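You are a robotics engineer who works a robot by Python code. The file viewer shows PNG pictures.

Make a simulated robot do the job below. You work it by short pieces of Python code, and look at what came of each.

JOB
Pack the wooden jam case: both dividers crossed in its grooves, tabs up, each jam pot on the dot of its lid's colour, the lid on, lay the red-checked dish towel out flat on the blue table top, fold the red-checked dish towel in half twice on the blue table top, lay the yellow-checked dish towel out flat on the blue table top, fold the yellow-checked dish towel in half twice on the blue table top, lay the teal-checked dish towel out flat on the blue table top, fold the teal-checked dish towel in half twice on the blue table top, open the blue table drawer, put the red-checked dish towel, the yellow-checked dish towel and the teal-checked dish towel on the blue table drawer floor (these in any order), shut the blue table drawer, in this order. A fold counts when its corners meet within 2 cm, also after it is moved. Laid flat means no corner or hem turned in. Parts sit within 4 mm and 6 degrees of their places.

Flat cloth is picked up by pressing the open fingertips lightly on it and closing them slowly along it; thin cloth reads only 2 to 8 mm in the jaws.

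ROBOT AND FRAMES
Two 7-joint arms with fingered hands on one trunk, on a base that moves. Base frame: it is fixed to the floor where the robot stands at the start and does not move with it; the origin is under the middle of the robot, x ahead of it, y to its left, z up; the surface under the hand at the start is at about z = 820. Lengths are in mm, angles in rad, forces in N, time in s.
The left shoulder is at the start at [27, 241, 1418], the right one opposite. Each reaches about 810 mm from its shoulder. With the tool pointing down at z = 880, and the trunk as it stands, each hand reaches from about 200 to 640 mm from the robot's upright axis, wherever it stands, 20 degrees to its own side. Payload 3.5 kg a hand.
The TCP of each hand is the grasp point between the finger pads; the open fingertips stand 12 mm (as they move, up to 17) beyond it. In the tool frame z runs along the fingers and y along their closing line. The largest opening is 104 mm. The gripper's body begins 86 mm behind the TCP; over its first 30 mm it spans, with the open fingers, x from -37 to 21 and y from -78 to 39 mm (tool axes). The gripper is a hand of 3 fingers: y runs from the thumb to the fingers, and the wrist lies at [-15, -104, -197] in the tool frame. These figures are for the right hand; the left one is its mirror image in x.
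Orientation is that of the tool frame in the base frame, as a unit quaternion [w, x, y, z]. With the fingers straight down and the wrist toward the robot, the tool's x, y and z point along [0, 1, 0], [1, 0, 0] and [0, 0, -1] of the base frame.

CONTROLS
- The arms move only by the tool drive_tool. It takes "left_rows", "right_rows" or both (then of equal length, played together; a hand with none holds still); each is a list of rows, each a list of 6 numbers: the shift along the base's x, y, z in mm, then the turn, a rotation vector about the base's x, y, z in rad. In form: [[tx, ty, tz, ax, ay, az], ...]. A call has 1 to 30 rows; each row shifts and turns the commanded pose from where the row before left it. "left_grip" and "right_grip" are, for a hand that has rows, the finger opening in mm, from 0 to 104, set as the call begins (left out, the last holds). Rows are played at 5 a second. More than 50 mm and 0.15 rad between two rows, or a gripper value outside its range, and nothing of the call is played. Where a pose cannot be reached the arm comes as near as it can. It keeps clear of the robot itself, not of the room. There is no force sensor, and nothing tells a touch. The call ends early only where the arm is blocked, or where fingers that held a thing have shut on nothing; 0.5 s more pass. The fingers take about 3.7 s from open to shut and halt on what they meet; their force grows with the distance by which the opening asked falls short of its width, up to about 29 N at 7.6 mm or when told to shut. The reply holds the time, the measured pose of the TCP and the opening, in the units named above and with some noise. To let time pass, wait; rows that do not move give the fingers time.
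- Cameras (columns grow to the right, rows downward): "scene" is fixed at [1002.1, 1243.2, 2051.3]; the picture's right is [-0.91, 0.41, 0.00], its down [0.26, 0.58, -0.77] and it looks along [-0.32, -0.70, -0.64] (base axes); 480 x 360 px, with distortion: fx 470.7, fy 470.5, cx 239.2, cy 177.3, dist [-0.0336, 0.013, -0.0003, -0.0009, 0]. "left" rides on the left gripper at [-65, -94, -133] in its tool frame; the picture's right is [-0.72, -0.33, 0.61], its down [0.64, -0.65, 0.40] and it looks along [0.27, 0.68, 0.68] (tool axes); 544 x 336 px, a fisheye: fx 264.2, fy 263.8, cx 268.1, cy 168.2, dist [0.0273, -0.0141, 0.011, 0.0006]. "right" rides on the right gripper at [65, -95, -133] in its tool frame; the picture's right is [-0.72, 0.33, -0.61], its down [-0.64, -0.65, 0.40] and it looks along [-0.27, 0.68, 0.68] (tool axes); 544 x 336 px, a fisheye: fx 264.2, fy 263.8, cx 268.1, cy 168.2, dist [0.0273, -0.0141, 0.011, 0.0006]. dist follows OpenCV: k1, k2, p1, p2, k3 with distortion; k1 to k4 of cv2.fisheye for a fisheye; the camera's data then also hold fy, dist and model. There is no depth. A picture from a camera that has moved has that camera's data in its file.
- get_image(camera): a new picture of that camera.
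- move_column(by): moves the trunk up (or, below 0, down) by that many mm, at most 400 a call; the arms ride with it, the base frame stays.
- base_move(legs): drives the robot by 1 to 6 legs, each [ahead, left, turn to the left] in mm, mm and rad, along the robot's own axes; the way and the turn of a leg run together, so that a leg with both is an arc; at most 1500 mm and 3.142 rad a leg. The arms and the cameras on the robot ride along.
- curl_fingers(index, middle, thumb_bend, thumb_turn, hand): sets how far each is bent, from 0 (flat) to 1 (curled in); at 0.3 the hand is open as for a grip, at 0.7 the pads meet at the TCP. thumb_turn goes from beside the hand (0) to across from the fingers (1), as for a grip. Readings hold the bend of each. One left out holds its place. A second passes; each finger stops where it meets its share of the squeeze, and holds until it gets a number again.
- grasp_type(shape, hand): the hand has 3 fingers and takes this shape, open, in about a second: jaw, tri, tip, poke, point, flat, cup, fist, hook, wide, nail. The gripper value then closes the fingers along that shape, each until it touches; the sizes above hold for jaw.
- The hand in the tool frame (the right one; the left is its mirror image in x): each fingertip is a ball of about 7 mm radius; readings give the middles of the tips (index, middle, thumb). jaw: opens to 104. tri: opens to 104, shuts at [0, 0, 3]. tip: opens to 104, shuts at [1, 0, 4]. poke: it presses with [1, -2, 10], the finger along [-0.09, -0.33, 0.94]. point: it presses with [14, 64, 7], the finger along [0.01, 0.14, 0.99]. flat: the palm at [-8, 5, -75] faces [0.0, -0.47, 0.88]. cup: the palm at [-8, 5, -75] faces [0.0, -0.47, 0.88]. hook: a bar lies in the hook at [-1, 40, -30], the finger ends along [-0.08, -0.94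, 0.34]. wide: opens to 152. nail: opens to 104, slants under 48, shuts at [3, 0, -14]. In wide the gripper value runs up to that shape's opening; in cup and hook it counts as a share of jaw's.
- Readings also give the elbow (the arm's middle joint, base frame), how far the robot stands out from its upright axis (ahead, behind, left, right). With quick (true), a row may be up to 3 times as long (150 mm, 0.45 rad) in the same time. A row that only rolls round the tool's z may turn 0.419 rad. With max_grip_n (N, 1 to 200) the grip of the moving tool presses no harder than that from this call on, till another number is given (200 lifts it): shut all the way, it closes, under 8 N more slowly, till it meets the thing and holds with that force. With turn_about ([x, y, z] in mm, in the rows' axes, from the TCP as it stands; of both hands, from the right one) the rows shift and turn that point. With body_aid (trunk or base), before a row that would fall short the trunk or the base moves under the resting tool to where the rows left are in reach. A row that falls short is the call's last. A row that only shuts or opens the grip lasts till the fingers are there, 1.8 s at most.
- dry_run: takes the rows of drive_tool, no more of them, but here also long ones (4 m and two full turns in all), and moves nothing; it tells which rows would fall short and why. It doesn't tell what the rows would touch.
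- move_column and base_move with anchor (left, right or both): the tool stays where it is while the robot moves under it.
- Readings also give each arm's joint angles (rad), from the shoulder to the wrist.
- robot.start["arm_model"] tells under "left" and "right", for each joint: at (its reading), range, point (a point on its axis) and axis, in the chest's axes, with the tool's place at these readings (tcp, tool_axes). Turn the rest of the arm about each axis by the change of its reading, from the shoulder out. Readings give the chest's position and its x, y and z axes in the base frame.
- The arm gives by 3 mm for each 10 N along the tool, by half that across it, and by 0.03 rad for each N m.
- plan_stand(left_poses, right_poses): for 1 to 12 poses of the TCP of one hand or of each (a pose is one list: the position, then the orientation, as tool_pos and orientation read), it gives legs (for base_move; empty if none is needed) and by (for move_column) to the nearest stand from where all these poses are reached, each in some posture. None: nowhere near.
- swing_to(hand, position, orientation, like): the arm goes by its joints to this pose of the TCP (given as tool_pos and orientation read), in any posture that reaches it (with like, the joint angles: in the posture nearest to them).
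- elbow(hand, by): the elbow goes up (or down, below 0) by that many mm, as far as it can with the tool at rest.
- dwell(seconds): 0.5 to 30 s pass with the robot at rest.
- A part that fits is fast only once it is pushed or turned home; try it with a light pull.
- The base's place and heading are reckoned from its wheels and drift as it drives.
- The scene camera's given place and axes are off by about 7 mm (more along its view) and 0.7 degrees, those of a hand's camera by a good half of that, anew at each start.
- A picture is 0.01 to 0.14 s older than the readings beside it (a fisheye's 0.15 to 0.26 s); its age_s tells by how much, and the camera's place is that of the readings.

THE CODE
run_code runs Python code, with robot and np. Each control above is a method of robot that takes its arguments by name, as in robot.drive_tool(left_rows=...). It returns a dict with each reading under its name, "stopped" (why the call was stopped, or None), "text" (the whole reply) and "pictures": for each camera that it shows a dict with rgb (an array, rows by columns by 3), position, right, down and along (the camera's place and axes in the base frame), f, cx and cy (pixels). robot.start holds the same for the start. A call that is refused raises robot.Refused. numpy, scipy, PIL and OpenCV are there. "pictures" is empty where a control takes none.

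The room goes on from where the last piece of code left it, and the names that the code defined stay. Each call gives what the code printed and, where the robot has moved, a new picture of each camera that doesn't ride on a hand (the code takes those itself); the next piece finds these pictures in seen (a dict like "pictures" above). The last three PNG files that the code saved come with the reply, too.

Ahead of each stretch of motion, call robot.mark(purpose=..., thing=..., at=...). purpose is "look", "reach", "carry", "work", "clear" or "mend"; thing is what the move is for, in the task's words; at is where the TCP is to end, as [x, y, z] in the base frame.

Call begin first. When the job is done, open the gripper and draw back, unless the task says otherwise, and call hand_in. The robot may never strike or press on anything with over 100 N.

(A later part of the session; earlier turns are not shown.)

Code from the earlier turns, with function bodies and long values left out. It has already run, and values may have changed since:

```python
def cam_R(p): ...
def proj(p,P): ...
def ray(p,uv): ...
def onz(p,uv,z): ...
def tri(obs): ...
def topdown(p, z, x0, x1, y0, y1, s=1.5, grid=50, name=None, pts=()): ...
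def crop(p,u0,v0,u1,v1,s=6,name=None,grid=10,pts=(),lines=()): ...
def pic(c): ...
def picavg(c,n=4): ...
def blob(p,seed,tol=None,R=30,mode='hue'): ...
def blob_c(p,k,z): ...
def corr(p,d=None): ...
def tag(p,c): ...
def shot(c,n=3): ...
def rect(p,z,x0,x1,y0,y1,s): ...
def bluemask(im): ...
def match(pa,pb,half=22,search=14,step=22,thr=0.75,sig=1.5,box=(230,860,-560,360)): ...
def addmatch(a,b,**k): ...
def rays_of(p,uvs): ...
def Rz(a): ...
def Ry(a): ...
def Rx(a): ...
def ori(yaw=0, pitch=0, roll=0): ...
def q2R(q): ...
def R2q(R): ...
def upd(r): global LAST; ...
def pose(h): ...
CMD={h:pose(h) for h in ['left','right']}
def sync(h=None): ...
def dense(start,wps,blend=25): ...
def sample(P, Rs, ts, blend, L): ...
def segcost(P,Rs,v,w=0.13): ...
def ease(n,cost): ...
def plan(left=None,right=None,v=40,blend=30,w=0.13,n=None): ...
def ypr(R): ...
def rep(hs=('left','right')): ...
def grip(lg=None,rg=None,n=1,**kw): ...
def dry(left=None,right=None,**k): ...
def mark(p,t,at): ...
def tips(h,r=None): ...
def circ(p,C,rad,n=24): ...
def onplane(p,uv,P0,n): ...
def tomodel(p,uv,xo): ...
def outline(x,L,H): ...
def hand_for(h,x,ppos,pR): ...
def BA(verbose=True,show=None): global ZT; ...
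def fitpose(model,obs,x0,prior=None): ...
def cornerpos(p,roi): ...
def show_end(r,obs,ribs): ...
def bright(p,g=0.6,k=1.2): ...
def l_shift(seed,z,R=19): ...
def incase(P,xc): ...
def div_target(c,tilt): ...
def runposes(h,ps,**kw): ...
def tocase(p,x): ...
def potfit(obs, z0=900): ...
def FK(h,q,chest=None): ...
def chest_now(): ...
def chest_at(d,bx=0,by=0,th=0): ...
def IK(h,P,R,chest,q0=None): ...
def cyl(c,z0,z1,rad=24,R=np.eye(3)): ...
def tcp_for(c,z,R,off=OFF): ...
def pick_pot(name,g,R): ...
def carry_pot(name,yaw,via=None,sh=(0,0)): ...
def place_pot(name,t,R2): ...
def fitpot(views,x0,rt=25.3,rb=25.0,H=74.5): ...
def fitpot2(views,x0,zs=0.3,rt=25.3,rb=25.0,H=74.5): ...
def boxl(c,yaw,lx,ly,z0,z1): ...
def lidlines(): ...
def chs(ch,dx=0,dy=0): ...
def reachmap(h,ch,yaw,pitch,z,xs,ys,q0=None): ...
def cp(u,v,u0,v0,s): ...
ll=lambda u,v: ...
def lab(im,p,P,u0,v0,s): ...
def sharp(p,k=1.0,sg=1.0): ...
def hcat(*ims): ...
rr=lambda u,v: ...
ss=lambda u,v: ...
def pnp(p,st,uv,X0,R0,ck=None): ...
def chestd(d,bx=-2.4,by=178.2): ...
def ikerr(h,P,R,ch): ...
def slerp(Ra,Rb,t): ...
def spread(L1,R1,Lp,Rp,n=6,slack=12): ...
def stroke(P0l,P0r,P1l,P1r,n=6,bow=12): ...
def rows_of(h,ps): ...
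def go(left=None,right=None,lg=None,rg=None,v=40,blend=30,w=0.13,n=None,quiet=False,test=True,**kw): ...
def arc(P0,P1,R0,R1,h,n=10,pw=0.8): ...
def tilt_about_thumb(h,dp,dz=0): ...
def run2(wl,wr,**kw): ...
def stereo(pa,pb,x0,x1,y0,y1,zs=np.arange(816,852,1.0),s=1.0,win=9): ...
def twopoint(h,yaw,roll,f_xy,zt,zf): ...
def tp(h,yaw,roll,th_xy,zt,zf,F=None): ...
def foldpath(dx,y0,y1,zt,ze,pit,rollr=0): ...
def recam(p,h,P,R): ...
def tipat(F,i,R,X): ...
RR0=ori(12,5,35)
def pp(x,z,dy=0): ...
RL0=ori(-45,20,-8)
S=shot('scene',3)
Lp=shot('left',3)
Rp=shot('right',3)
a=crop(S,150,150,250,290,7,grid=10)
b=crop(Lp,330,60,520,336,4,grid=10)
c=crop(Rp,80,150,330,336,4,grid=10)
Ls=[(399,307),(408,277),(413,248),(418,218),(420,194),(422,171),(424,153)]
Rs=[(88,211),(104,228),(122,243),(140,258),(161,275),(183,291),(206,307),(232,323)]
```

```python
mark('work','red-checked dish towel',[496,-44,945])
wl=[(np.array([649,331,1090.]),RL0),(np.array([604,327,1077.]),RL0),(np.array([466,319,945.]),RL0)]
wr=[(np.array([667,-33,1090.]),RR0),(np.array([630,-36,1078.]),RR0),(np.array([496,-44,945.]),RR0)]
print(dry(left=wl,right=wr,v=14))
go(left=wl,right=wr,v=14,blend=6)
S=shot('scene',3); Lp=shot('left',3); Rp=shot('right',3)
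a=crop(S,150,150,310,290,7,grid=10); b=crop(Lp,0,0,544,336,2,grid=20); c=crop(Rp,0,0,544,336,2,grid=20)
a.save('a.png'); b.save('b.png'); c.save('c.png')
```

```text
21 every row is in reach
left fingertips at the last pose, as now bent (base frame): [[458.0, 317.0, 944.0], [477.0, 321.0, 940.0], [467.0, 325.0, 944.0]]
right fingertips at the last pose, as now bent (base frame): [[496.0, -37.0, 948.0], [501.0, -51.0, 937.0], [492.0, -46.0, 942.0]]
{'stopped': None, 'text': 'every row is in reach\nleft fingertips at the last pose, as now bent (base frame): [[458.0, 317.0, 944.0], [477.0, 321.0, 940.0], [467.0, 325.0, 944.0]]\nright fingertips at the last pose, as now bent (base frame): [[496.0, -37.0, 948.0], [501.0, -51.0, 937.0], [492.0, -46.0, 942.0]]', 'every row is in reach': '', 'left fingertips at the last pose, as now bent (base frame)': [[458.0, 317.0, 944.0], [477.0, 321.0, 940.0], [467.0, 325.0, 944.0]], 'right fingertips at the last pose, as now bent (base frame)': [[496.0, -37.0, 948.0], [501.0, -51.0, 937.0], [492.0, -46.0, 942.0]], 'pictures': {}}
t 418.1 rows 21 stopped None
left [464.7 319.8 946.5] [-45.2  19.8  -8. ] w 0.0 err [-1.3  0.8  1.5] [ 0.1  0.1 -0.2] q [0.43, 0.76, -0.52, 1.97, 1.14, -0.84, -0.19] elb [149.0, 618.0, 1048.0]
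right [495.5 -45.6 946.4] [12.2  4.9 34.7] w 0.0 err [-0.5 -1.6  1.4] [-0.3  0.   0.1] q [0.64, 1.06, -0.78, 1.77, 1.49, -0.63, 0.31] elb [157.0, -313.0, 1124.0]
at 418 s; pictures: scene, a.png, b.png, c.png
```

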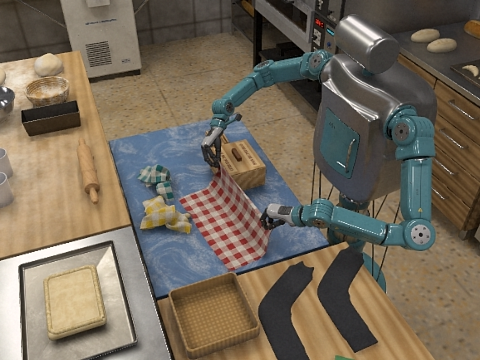

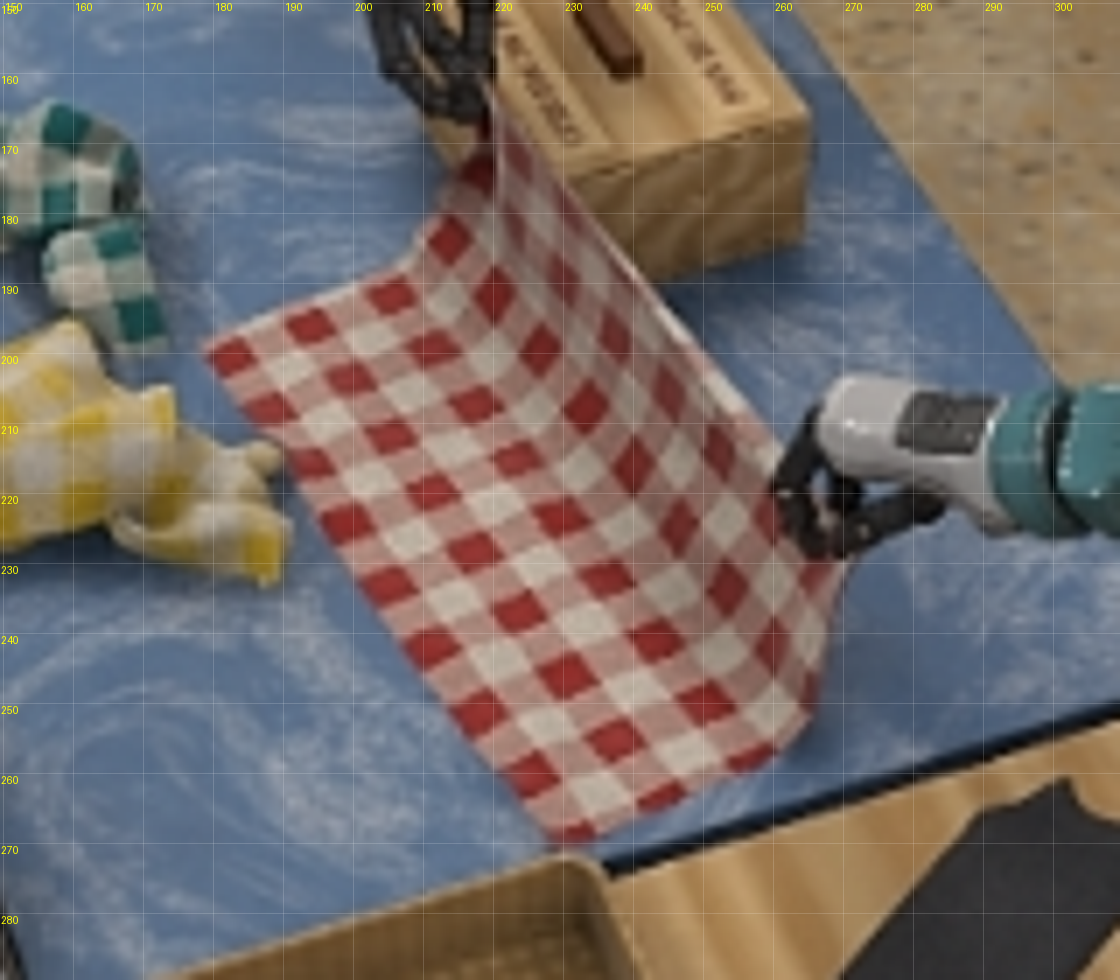

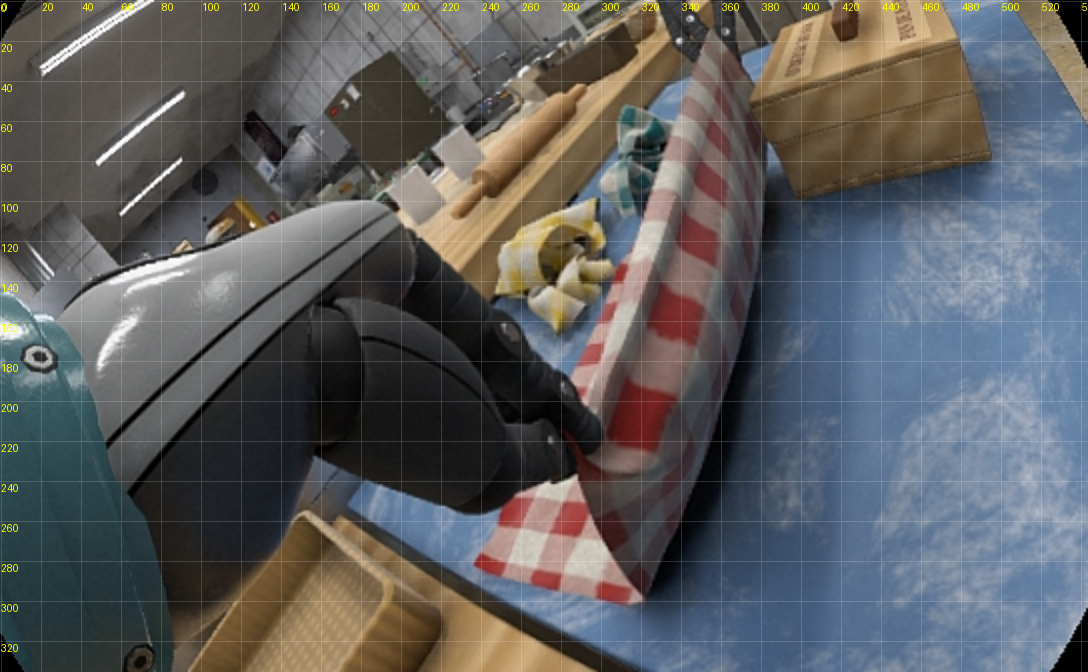

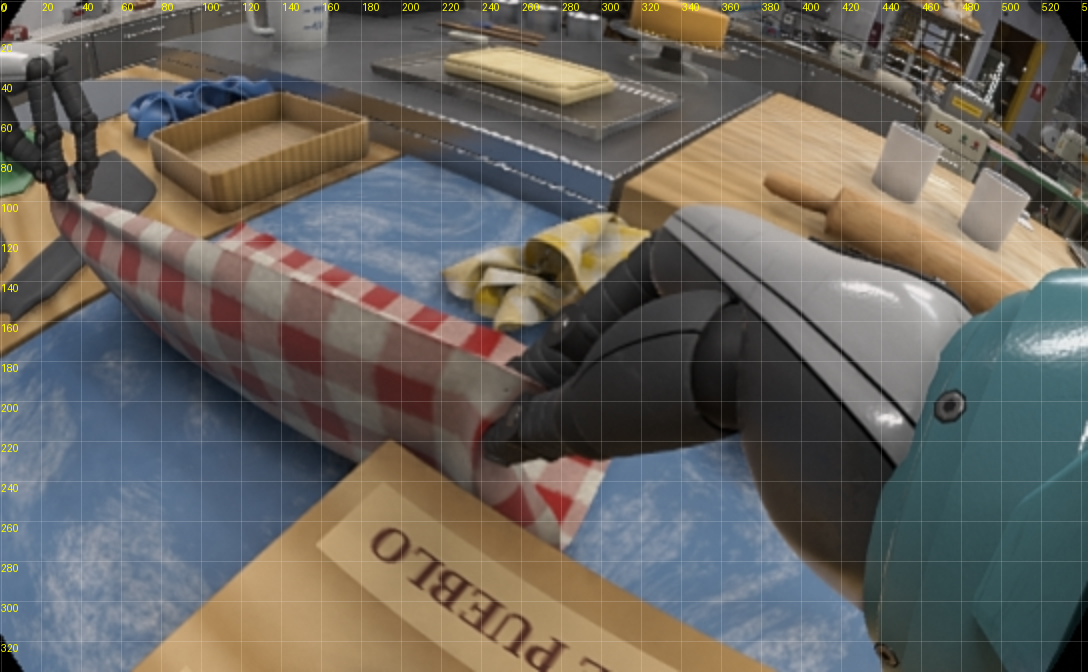

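```python
print(onz(S,(177.6,198.6),820), onz(S,(227.3,270.8),820), onz(Lp,(236.3,281.8),820), onz(Rp,(118,110),820))
topdown(S,820,440,700,-120,400,2.4,grid=20,name='a.png')
topdown(Lp,820,440,700,200,400,4,grid=20,name='b.png')
crop(Rp,200,150,340,290,7,'c.png',grid=10,pts=[t for t in tips('right')])
print(tips('left'),tips('right'))
```

```text
[664.6035253  -59.16547715 820.        ] [629.50955438 343.87058245 820.        ] [633.43603218 346.58992011 820.        ] [629.83913253 367.66481373 820.        ]
[[458.45679839 317.48196609 944.6946877 ]
 [476.95273313 321.67440012 940.12370366]
 [467.13907482 325.21851142 944.15252304]] [[495.50261408 -37.23366413 946.86305208]
 [499.64950181 -50.8840419  936.71906327]
 [491.96886953 -45.70840633 941.29516252]]
at 418 s; pictures: a.png, b.png, c.png
```

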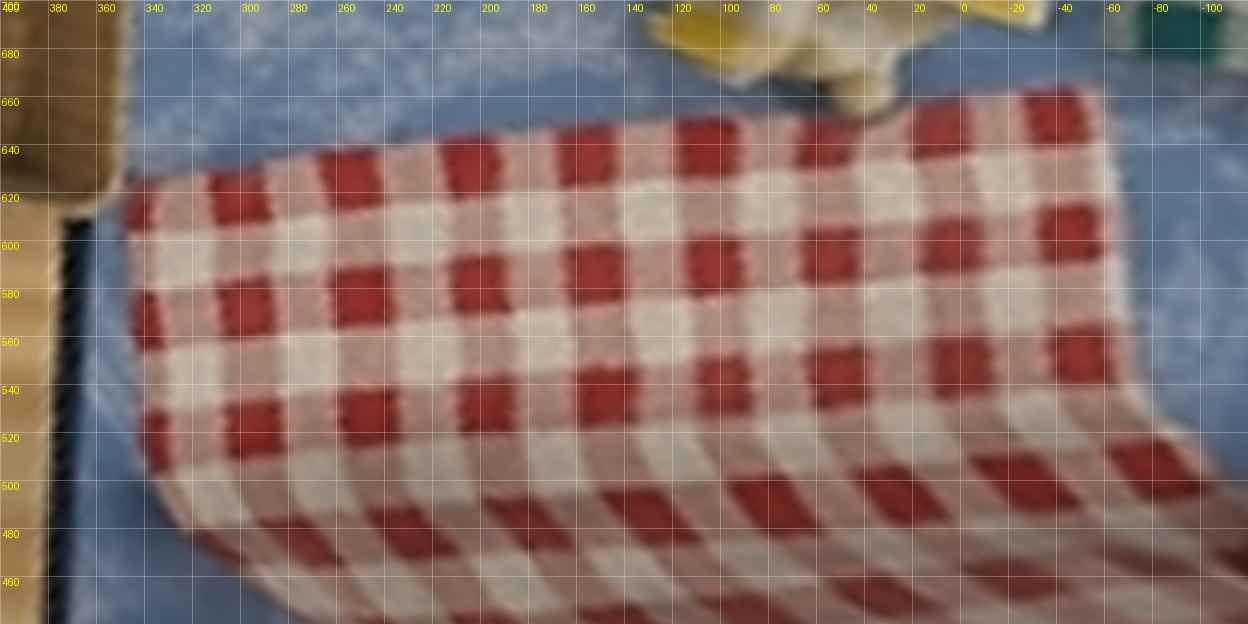

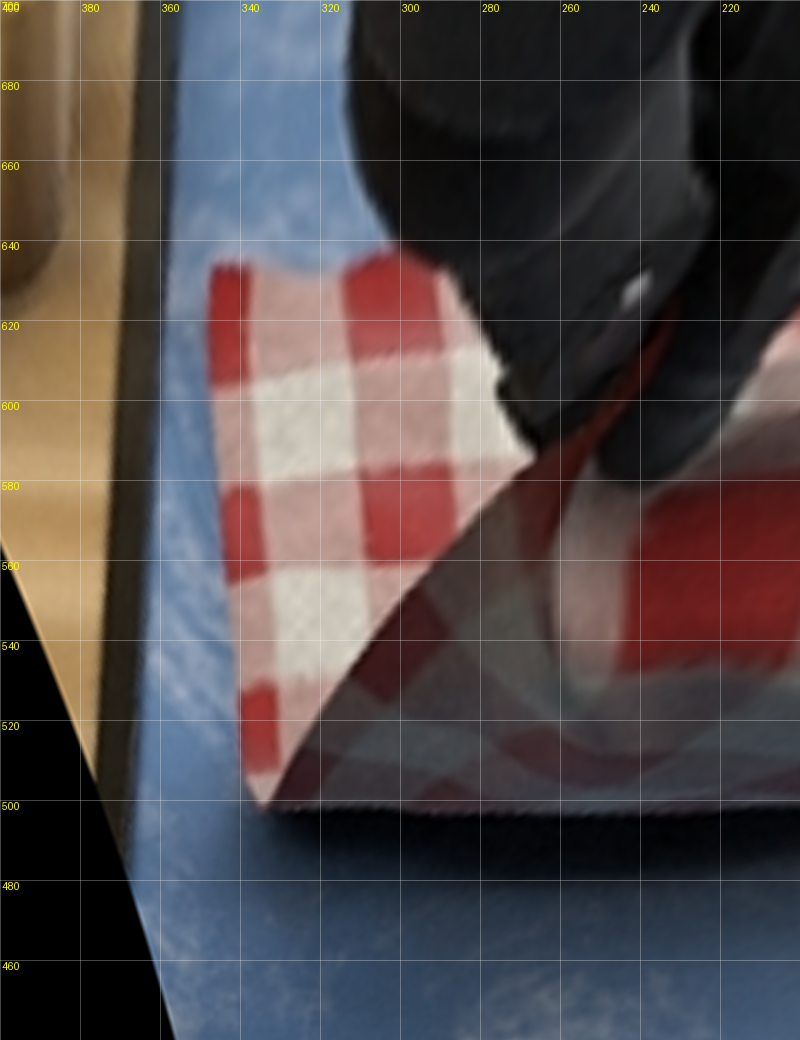

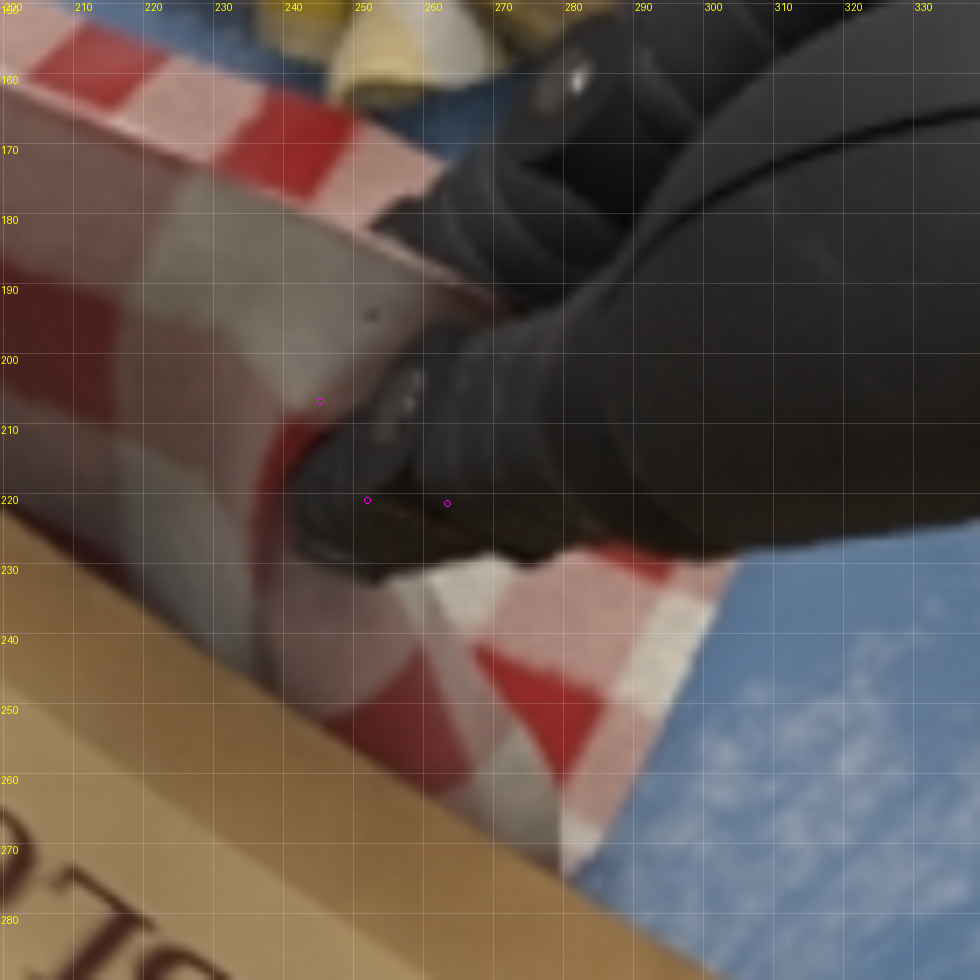

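```python
crop(bright(Lp,0.7,1.2),250,160,350,260,10,'a.png',grid=10,pts=list(tips('left')))
crop(bright(Rp,0.7,1.2),0,50,90,150,10,'b.png',grid=10,pts=list(tips('left')))
crop(bright(S,0.7,1.2),250,205,285,255,20,'c.png',grid=10,pts=list(tips('left')))
```

```text
at 418 s; pictures: a.png, b.png, c.png
```

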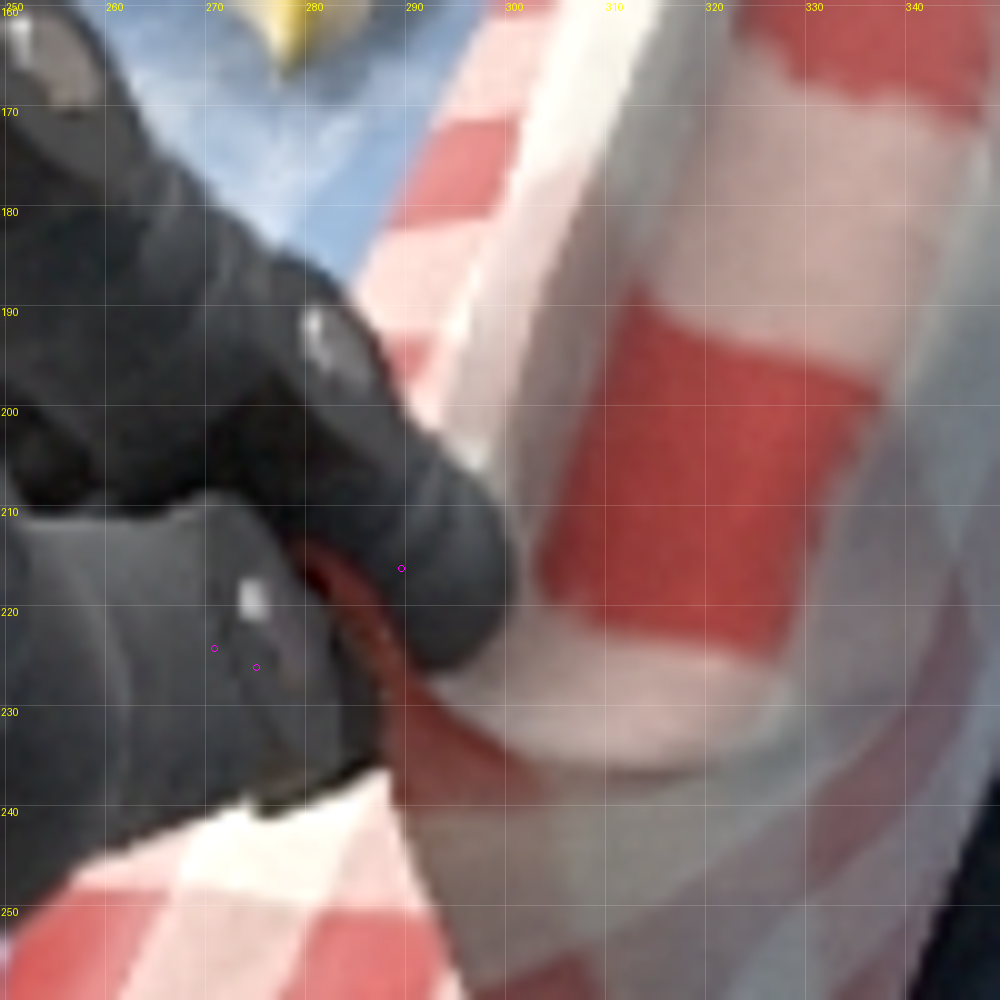

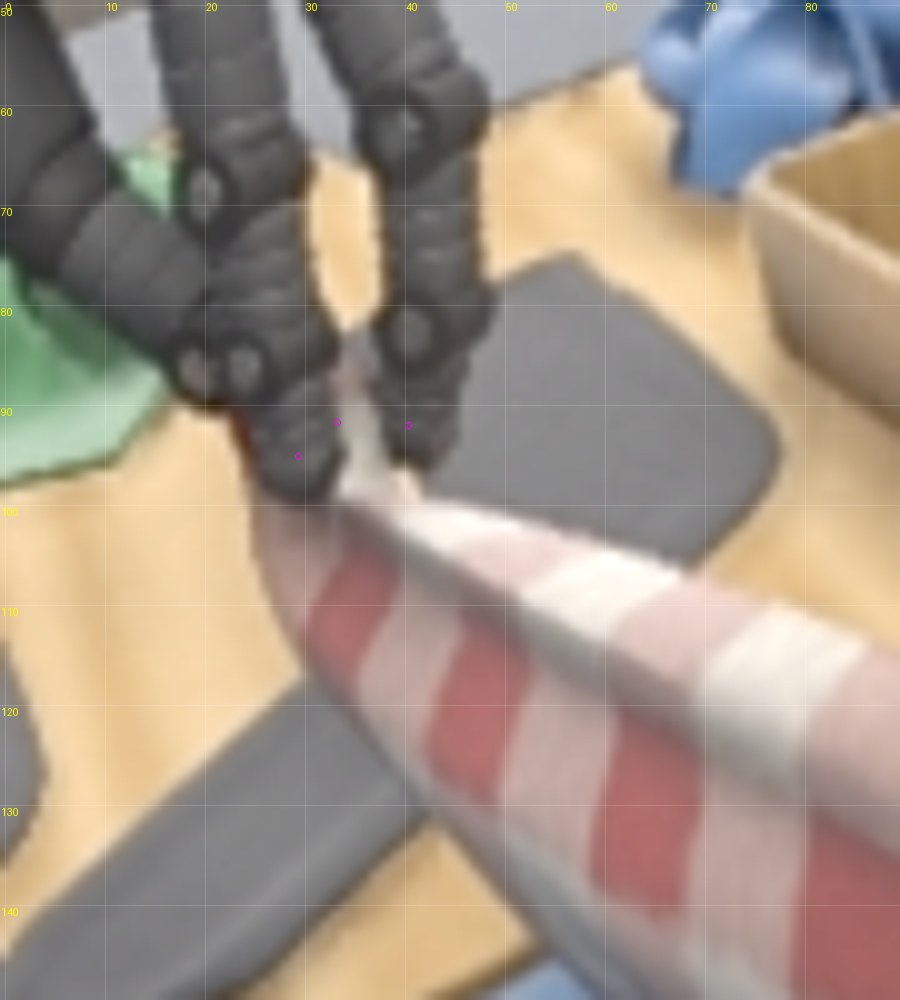

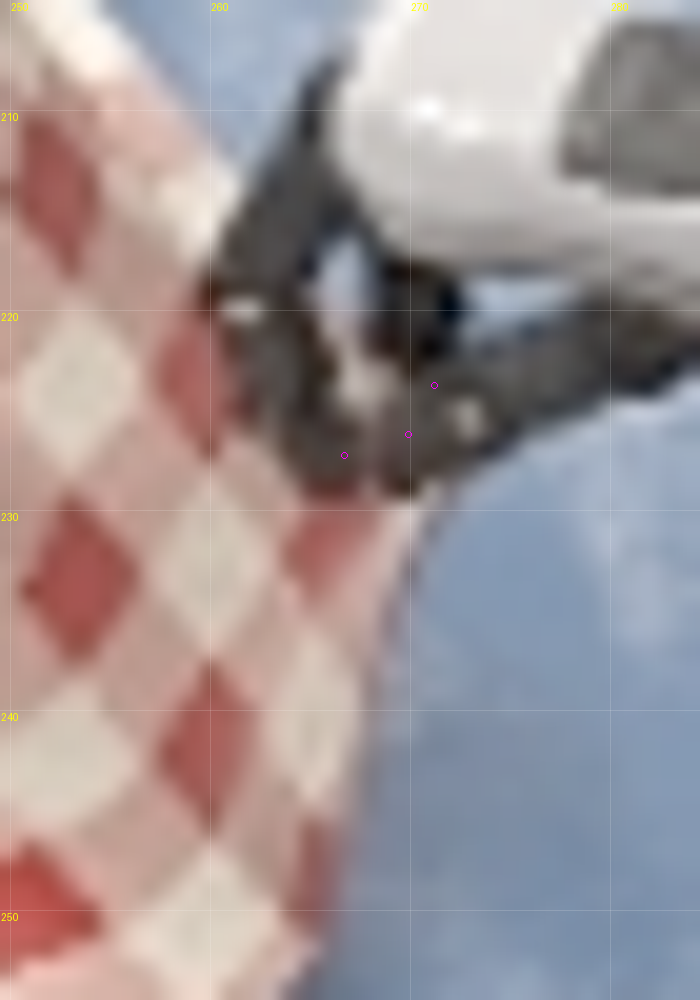

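```python
RL1=ori(-62,0,0); RR1=ori(14,-5,20)
def foldarc(P0,P1,R0,R1,zc=824,extra=4,n=9,a1=None):
    # circular-ish arc from P0 to P1 about a centre on the table, in the vertical plane through both
    P0=np.array(P0,float);P1=np.array(P1,float)
    d=P1[:2]-P0[:2]; D=np.linalg.norm(d); d/=D
    h0=P0[2]-zc; h1=P1[2]-zc
    c=(D*D+h1*h1-h0*h0)/(2*D); r=np.hypot(c,h0)
    a0=np.arctan2(h0,-c); a1=np.arctan2(h1,D-c); out=[]
    for t in np.linspace(0,1,n+1)[1:]:
        a=a0+(a1-a0)*t; rr=r+extra*np.sin(np.pi*t)
        out.append((np.r_[P0[:2]+d*(c+rr*np.cos(a)),zc+rr*np.sin(a)],slerp(R0,R1,t)))
    return out
wl=foldarc(CMD['left'][0],[607,325,846],RL0,RL1); wr=foldarc(CMD['right'][0],[634,-40,846],RR0,RR1)
print([w[0].round() for w in wr])
r=dry(left=wl,right=wr,v=16)
```

```text
[array([517., -43., 948.]), array([538., -43., 946.]), array([559., -42., 941.]), array([578., -42., 932.]), array([596., -41., 920.]), array([610., -41., 904.]), array([622., -40., 886.]), array([630., -40., 867.]), array([634., -40., 846.])]
14 every row is in reach
left fingertips at the last pose, as now bent (base frame): [[599.0, 326.0, 845.0], [618.0, 326.0, 840.0], [609.0, 331.0, 846.0]]
right fingertips at the last pose, as now bent (base frame): [[633.0, -34.0, 846.0], [638.0, -50.0, 839.0], [629.0, -43.0, 844.0]]
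at 418 s; pictures: scene
```

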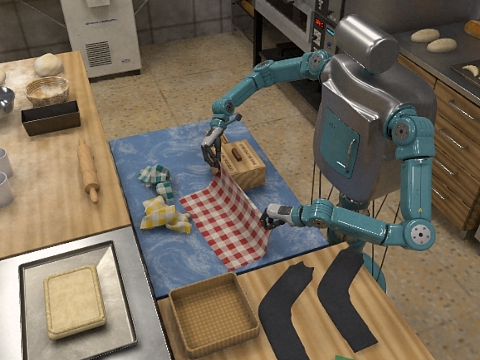

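```python
mark('work','red-checked dish towel',[634,-40,846])
go(left=wl,right=wr,v=16,blend=5)
S=shot('scene',3); Lp=shot('left',3); Rp=shot('right',3)
a=crop(S,150,150,310,290,7,grid=10); b=crop(Lp,0,0,544,336,2,grid=20); c=crop(Rp,0,0,544,336,2,grid=20)
a.save('a.png'); b.save('b.png'); c.save('c.png')
```

```text
t 421.5 rows 14 stopped None
left [605.2 325.5 847.3] [-62.    0.1  -0.1] w 0.0 err [-1.8  0.5  1.3] [-0.1  0.1  0. ] q [1.02, 0.26, -0.77, 0.75, 1.27, -1.05, -0.98] elb [300.0, 480.0, 1094.0]
right [633.3 -41.2 847.8] [14.  -4.9 20. ] w 0.0 err [-0.7 -1.2  1.8] [ 0.1 -0.1 -0. ] q [1.06, 0.42, -0.91, 0.69, 1.38, -0.86, -0.16] elb [297.0, -161.0, 1107.0]
at 421 s; pictures: scene, a.png, b.png, c.png
```

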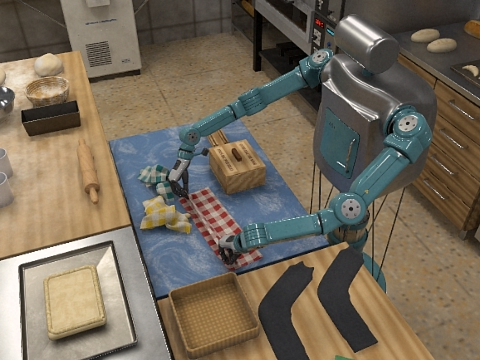

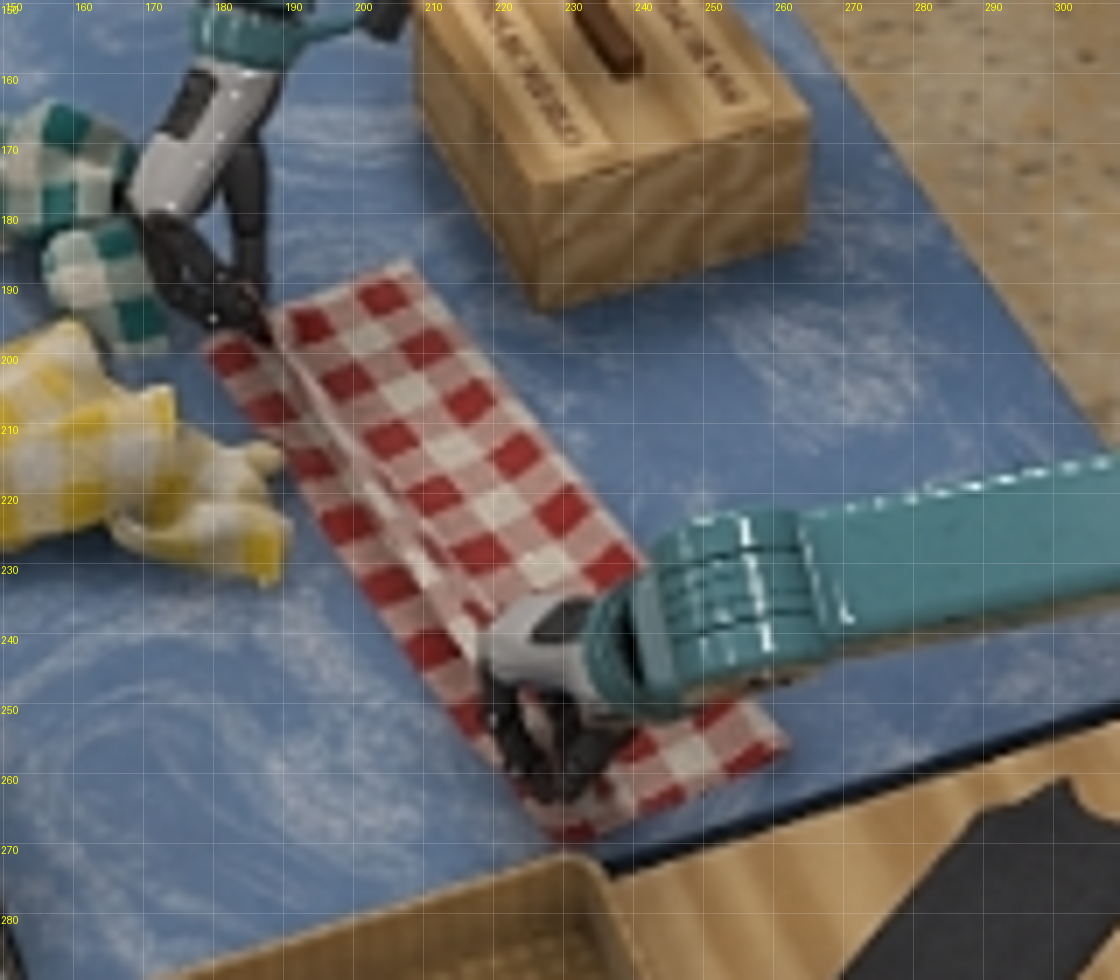

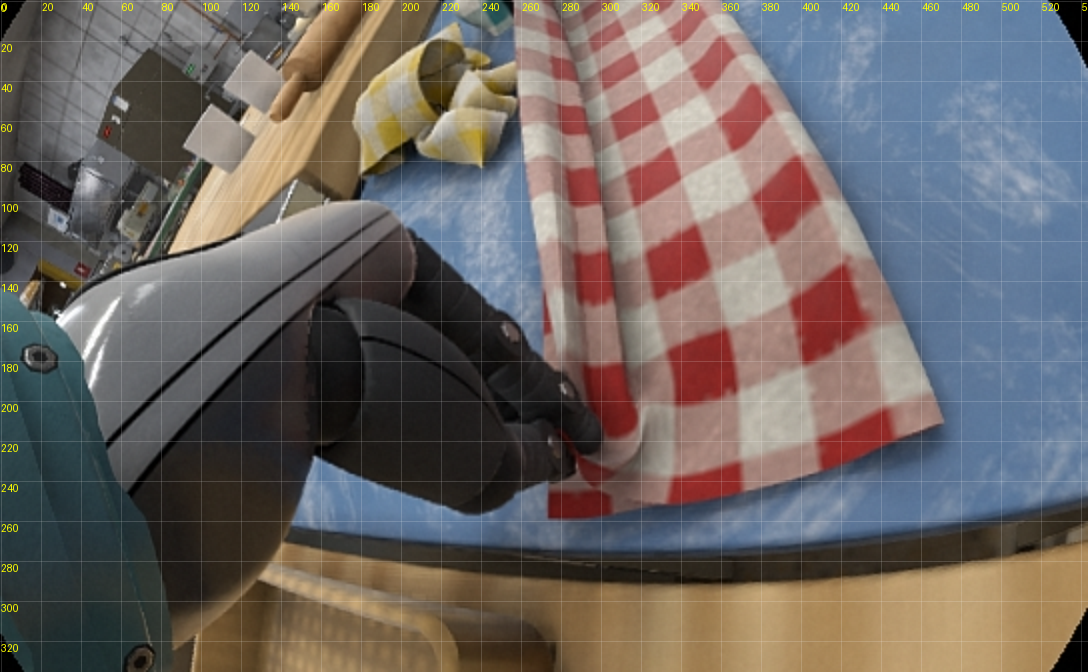

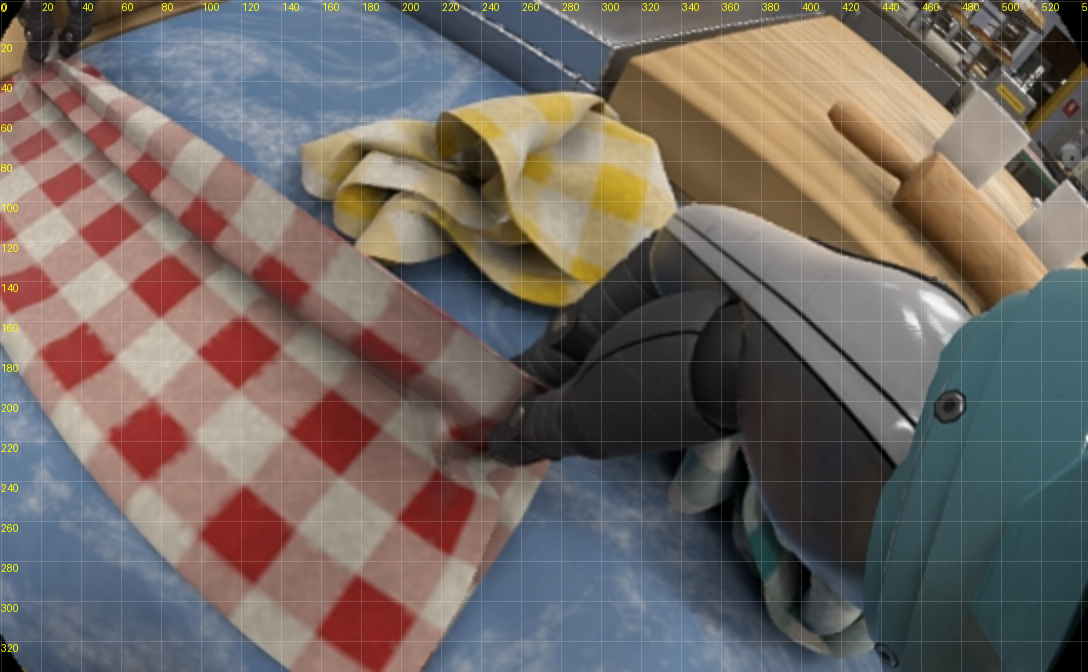

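```python
topdown(S,824,440,700,-120,400,2.4,grid=20,name='a.png')
topdown(Lp,824,460,680,100,400,4,grid=20,name='b.png')
topdown(Rp,824,460,700,-100,200,4,grid=20,name='c.png')
```

```text
at 421 s; pictures: a.png, b.png, c.png
```

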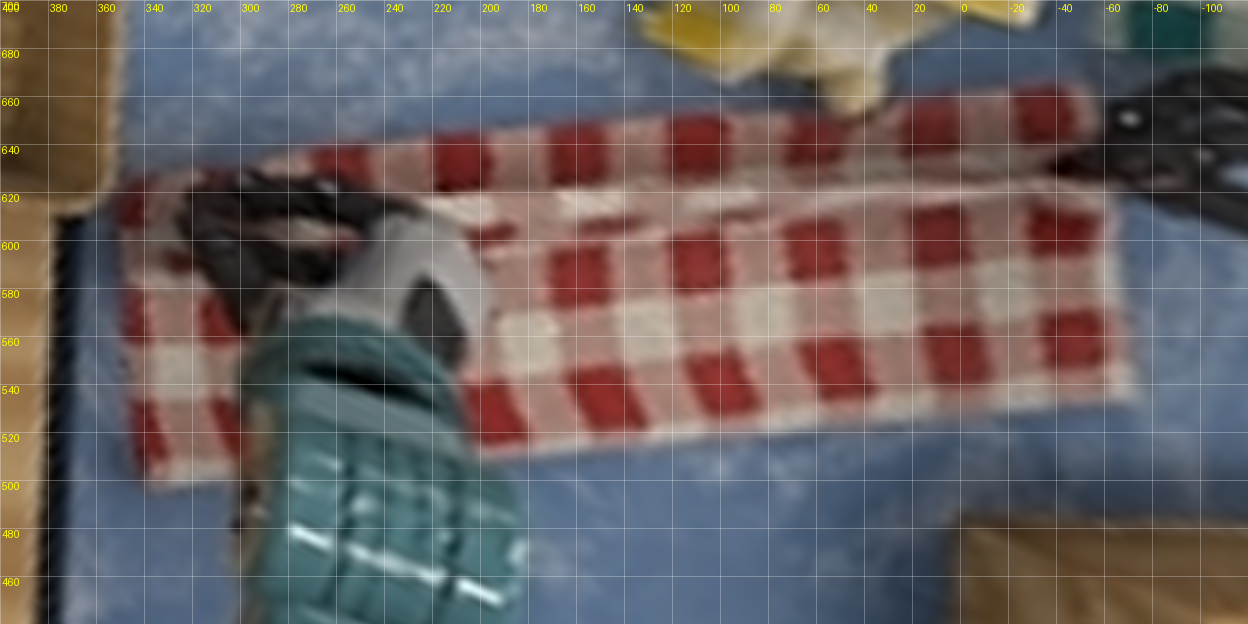

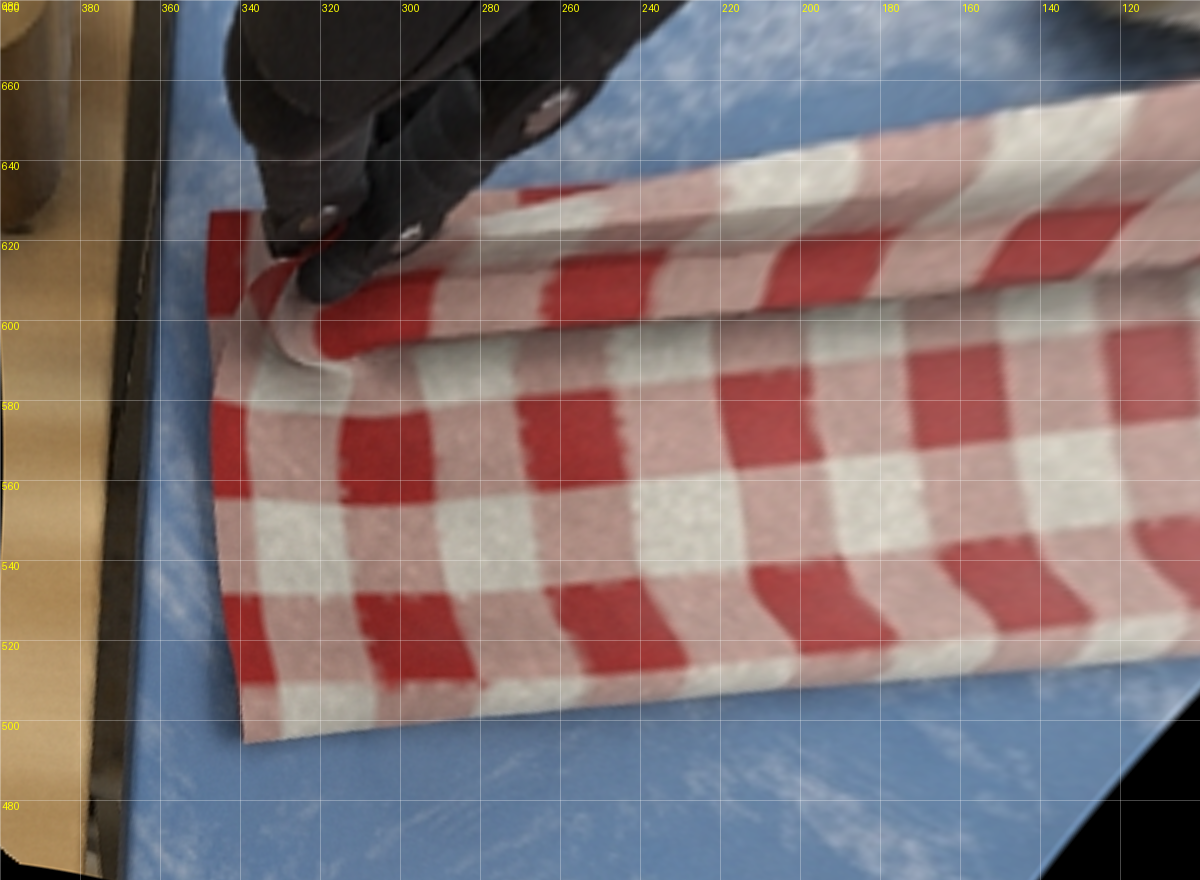

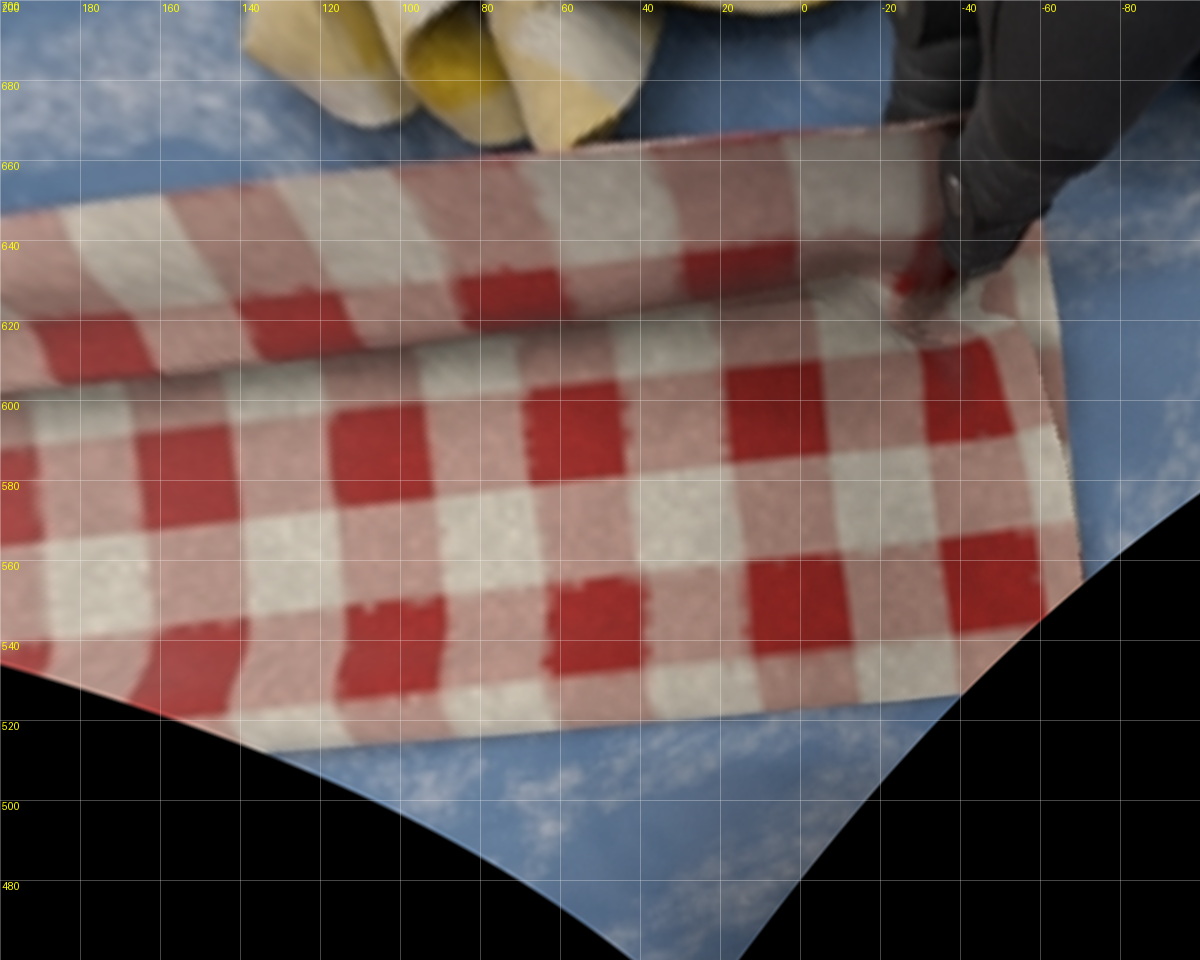

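```python
mark('mend','red-checked dish towel',[497,-44,928])
RRm=ori(12,-10,25); RLm=ori(-52,10,-4)
nn=np.array([np.cos(np.radians(5)),np.sin(np.radians(5)),0]); 
cR=np.array([531,-44.,824]); cL=np.array([499,319.,824])
def onarc(c,r,a): return c+nn*r*np.cos(np.radians(a))*np.array([1,.6,1])+np.array([0,0,r*np.sin(np.radians(a))])
A=[(112,28),(124,45),(132,62),(134,78),(132,92)]
wr=[(onarc(cR,r,a),slerp(RR1,RRm,(i+1)/5)) for i,(r,a) in enumerate(A)]+[(np.array([508,-45,949.]),RRm),(np.array([497,-45,929.]),RRm)]
wl=[(onarc(cL,r,a),slerp(RL1,RLm,(i+1)/5)) for i,(r,a) in enumerate(A)]+[(np.array([476,318,949.]),RLm),(np.array([464,318,929.]),RLm)]
print([w[0].round() for w in wr])
go(left=wl,right=wr,v=16,blend=5)
S=shot('scene',3); Lp=shot('left',3); Rp=shot('right',3)
a=crop(S,150,150,310,290,7,grid=10); b=crop(Lp,0,0,544,336,2,grid=20); c=crop(Rp,0,0,544,336,2,grid=20)
a.save('a.png'); b.save('b.png'); c.save('c.png')
```

```text
[array([630., -39., 877.]), array([618., -39., 912.]), array([593., -41., 941.]), array([559., -43., 955.]), array([526., -44., 956.]), array([508., -45., 949.]), array([497., -45., 929.])]
t 425.1 rows 16 stopped None
left [462.2 318.5 930.9] [-52.   10.2  -4.1] w 0.0 err [-1.8  0.5  1.9] [-0.3 -0.  -0. ] q [0.58, 0.74, -0.66, 1.91, 1.12, -1.0, -0.2] elb [180.0, 611.0, 1060.0]
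right [496.7 -46.4 931. ] [12.2 -9.9 24.7] w 0.0 err [-0.3 -1.4  2. ] [-0.3 -0.1  0.2] q [0.86, 0.95, -0.92, 1.7, 1.3, -0.99, 0.52] elb [201.0, -292.0, 1128.0]
at 425 s; pictures: scene, a.png, b.png, c.png
```

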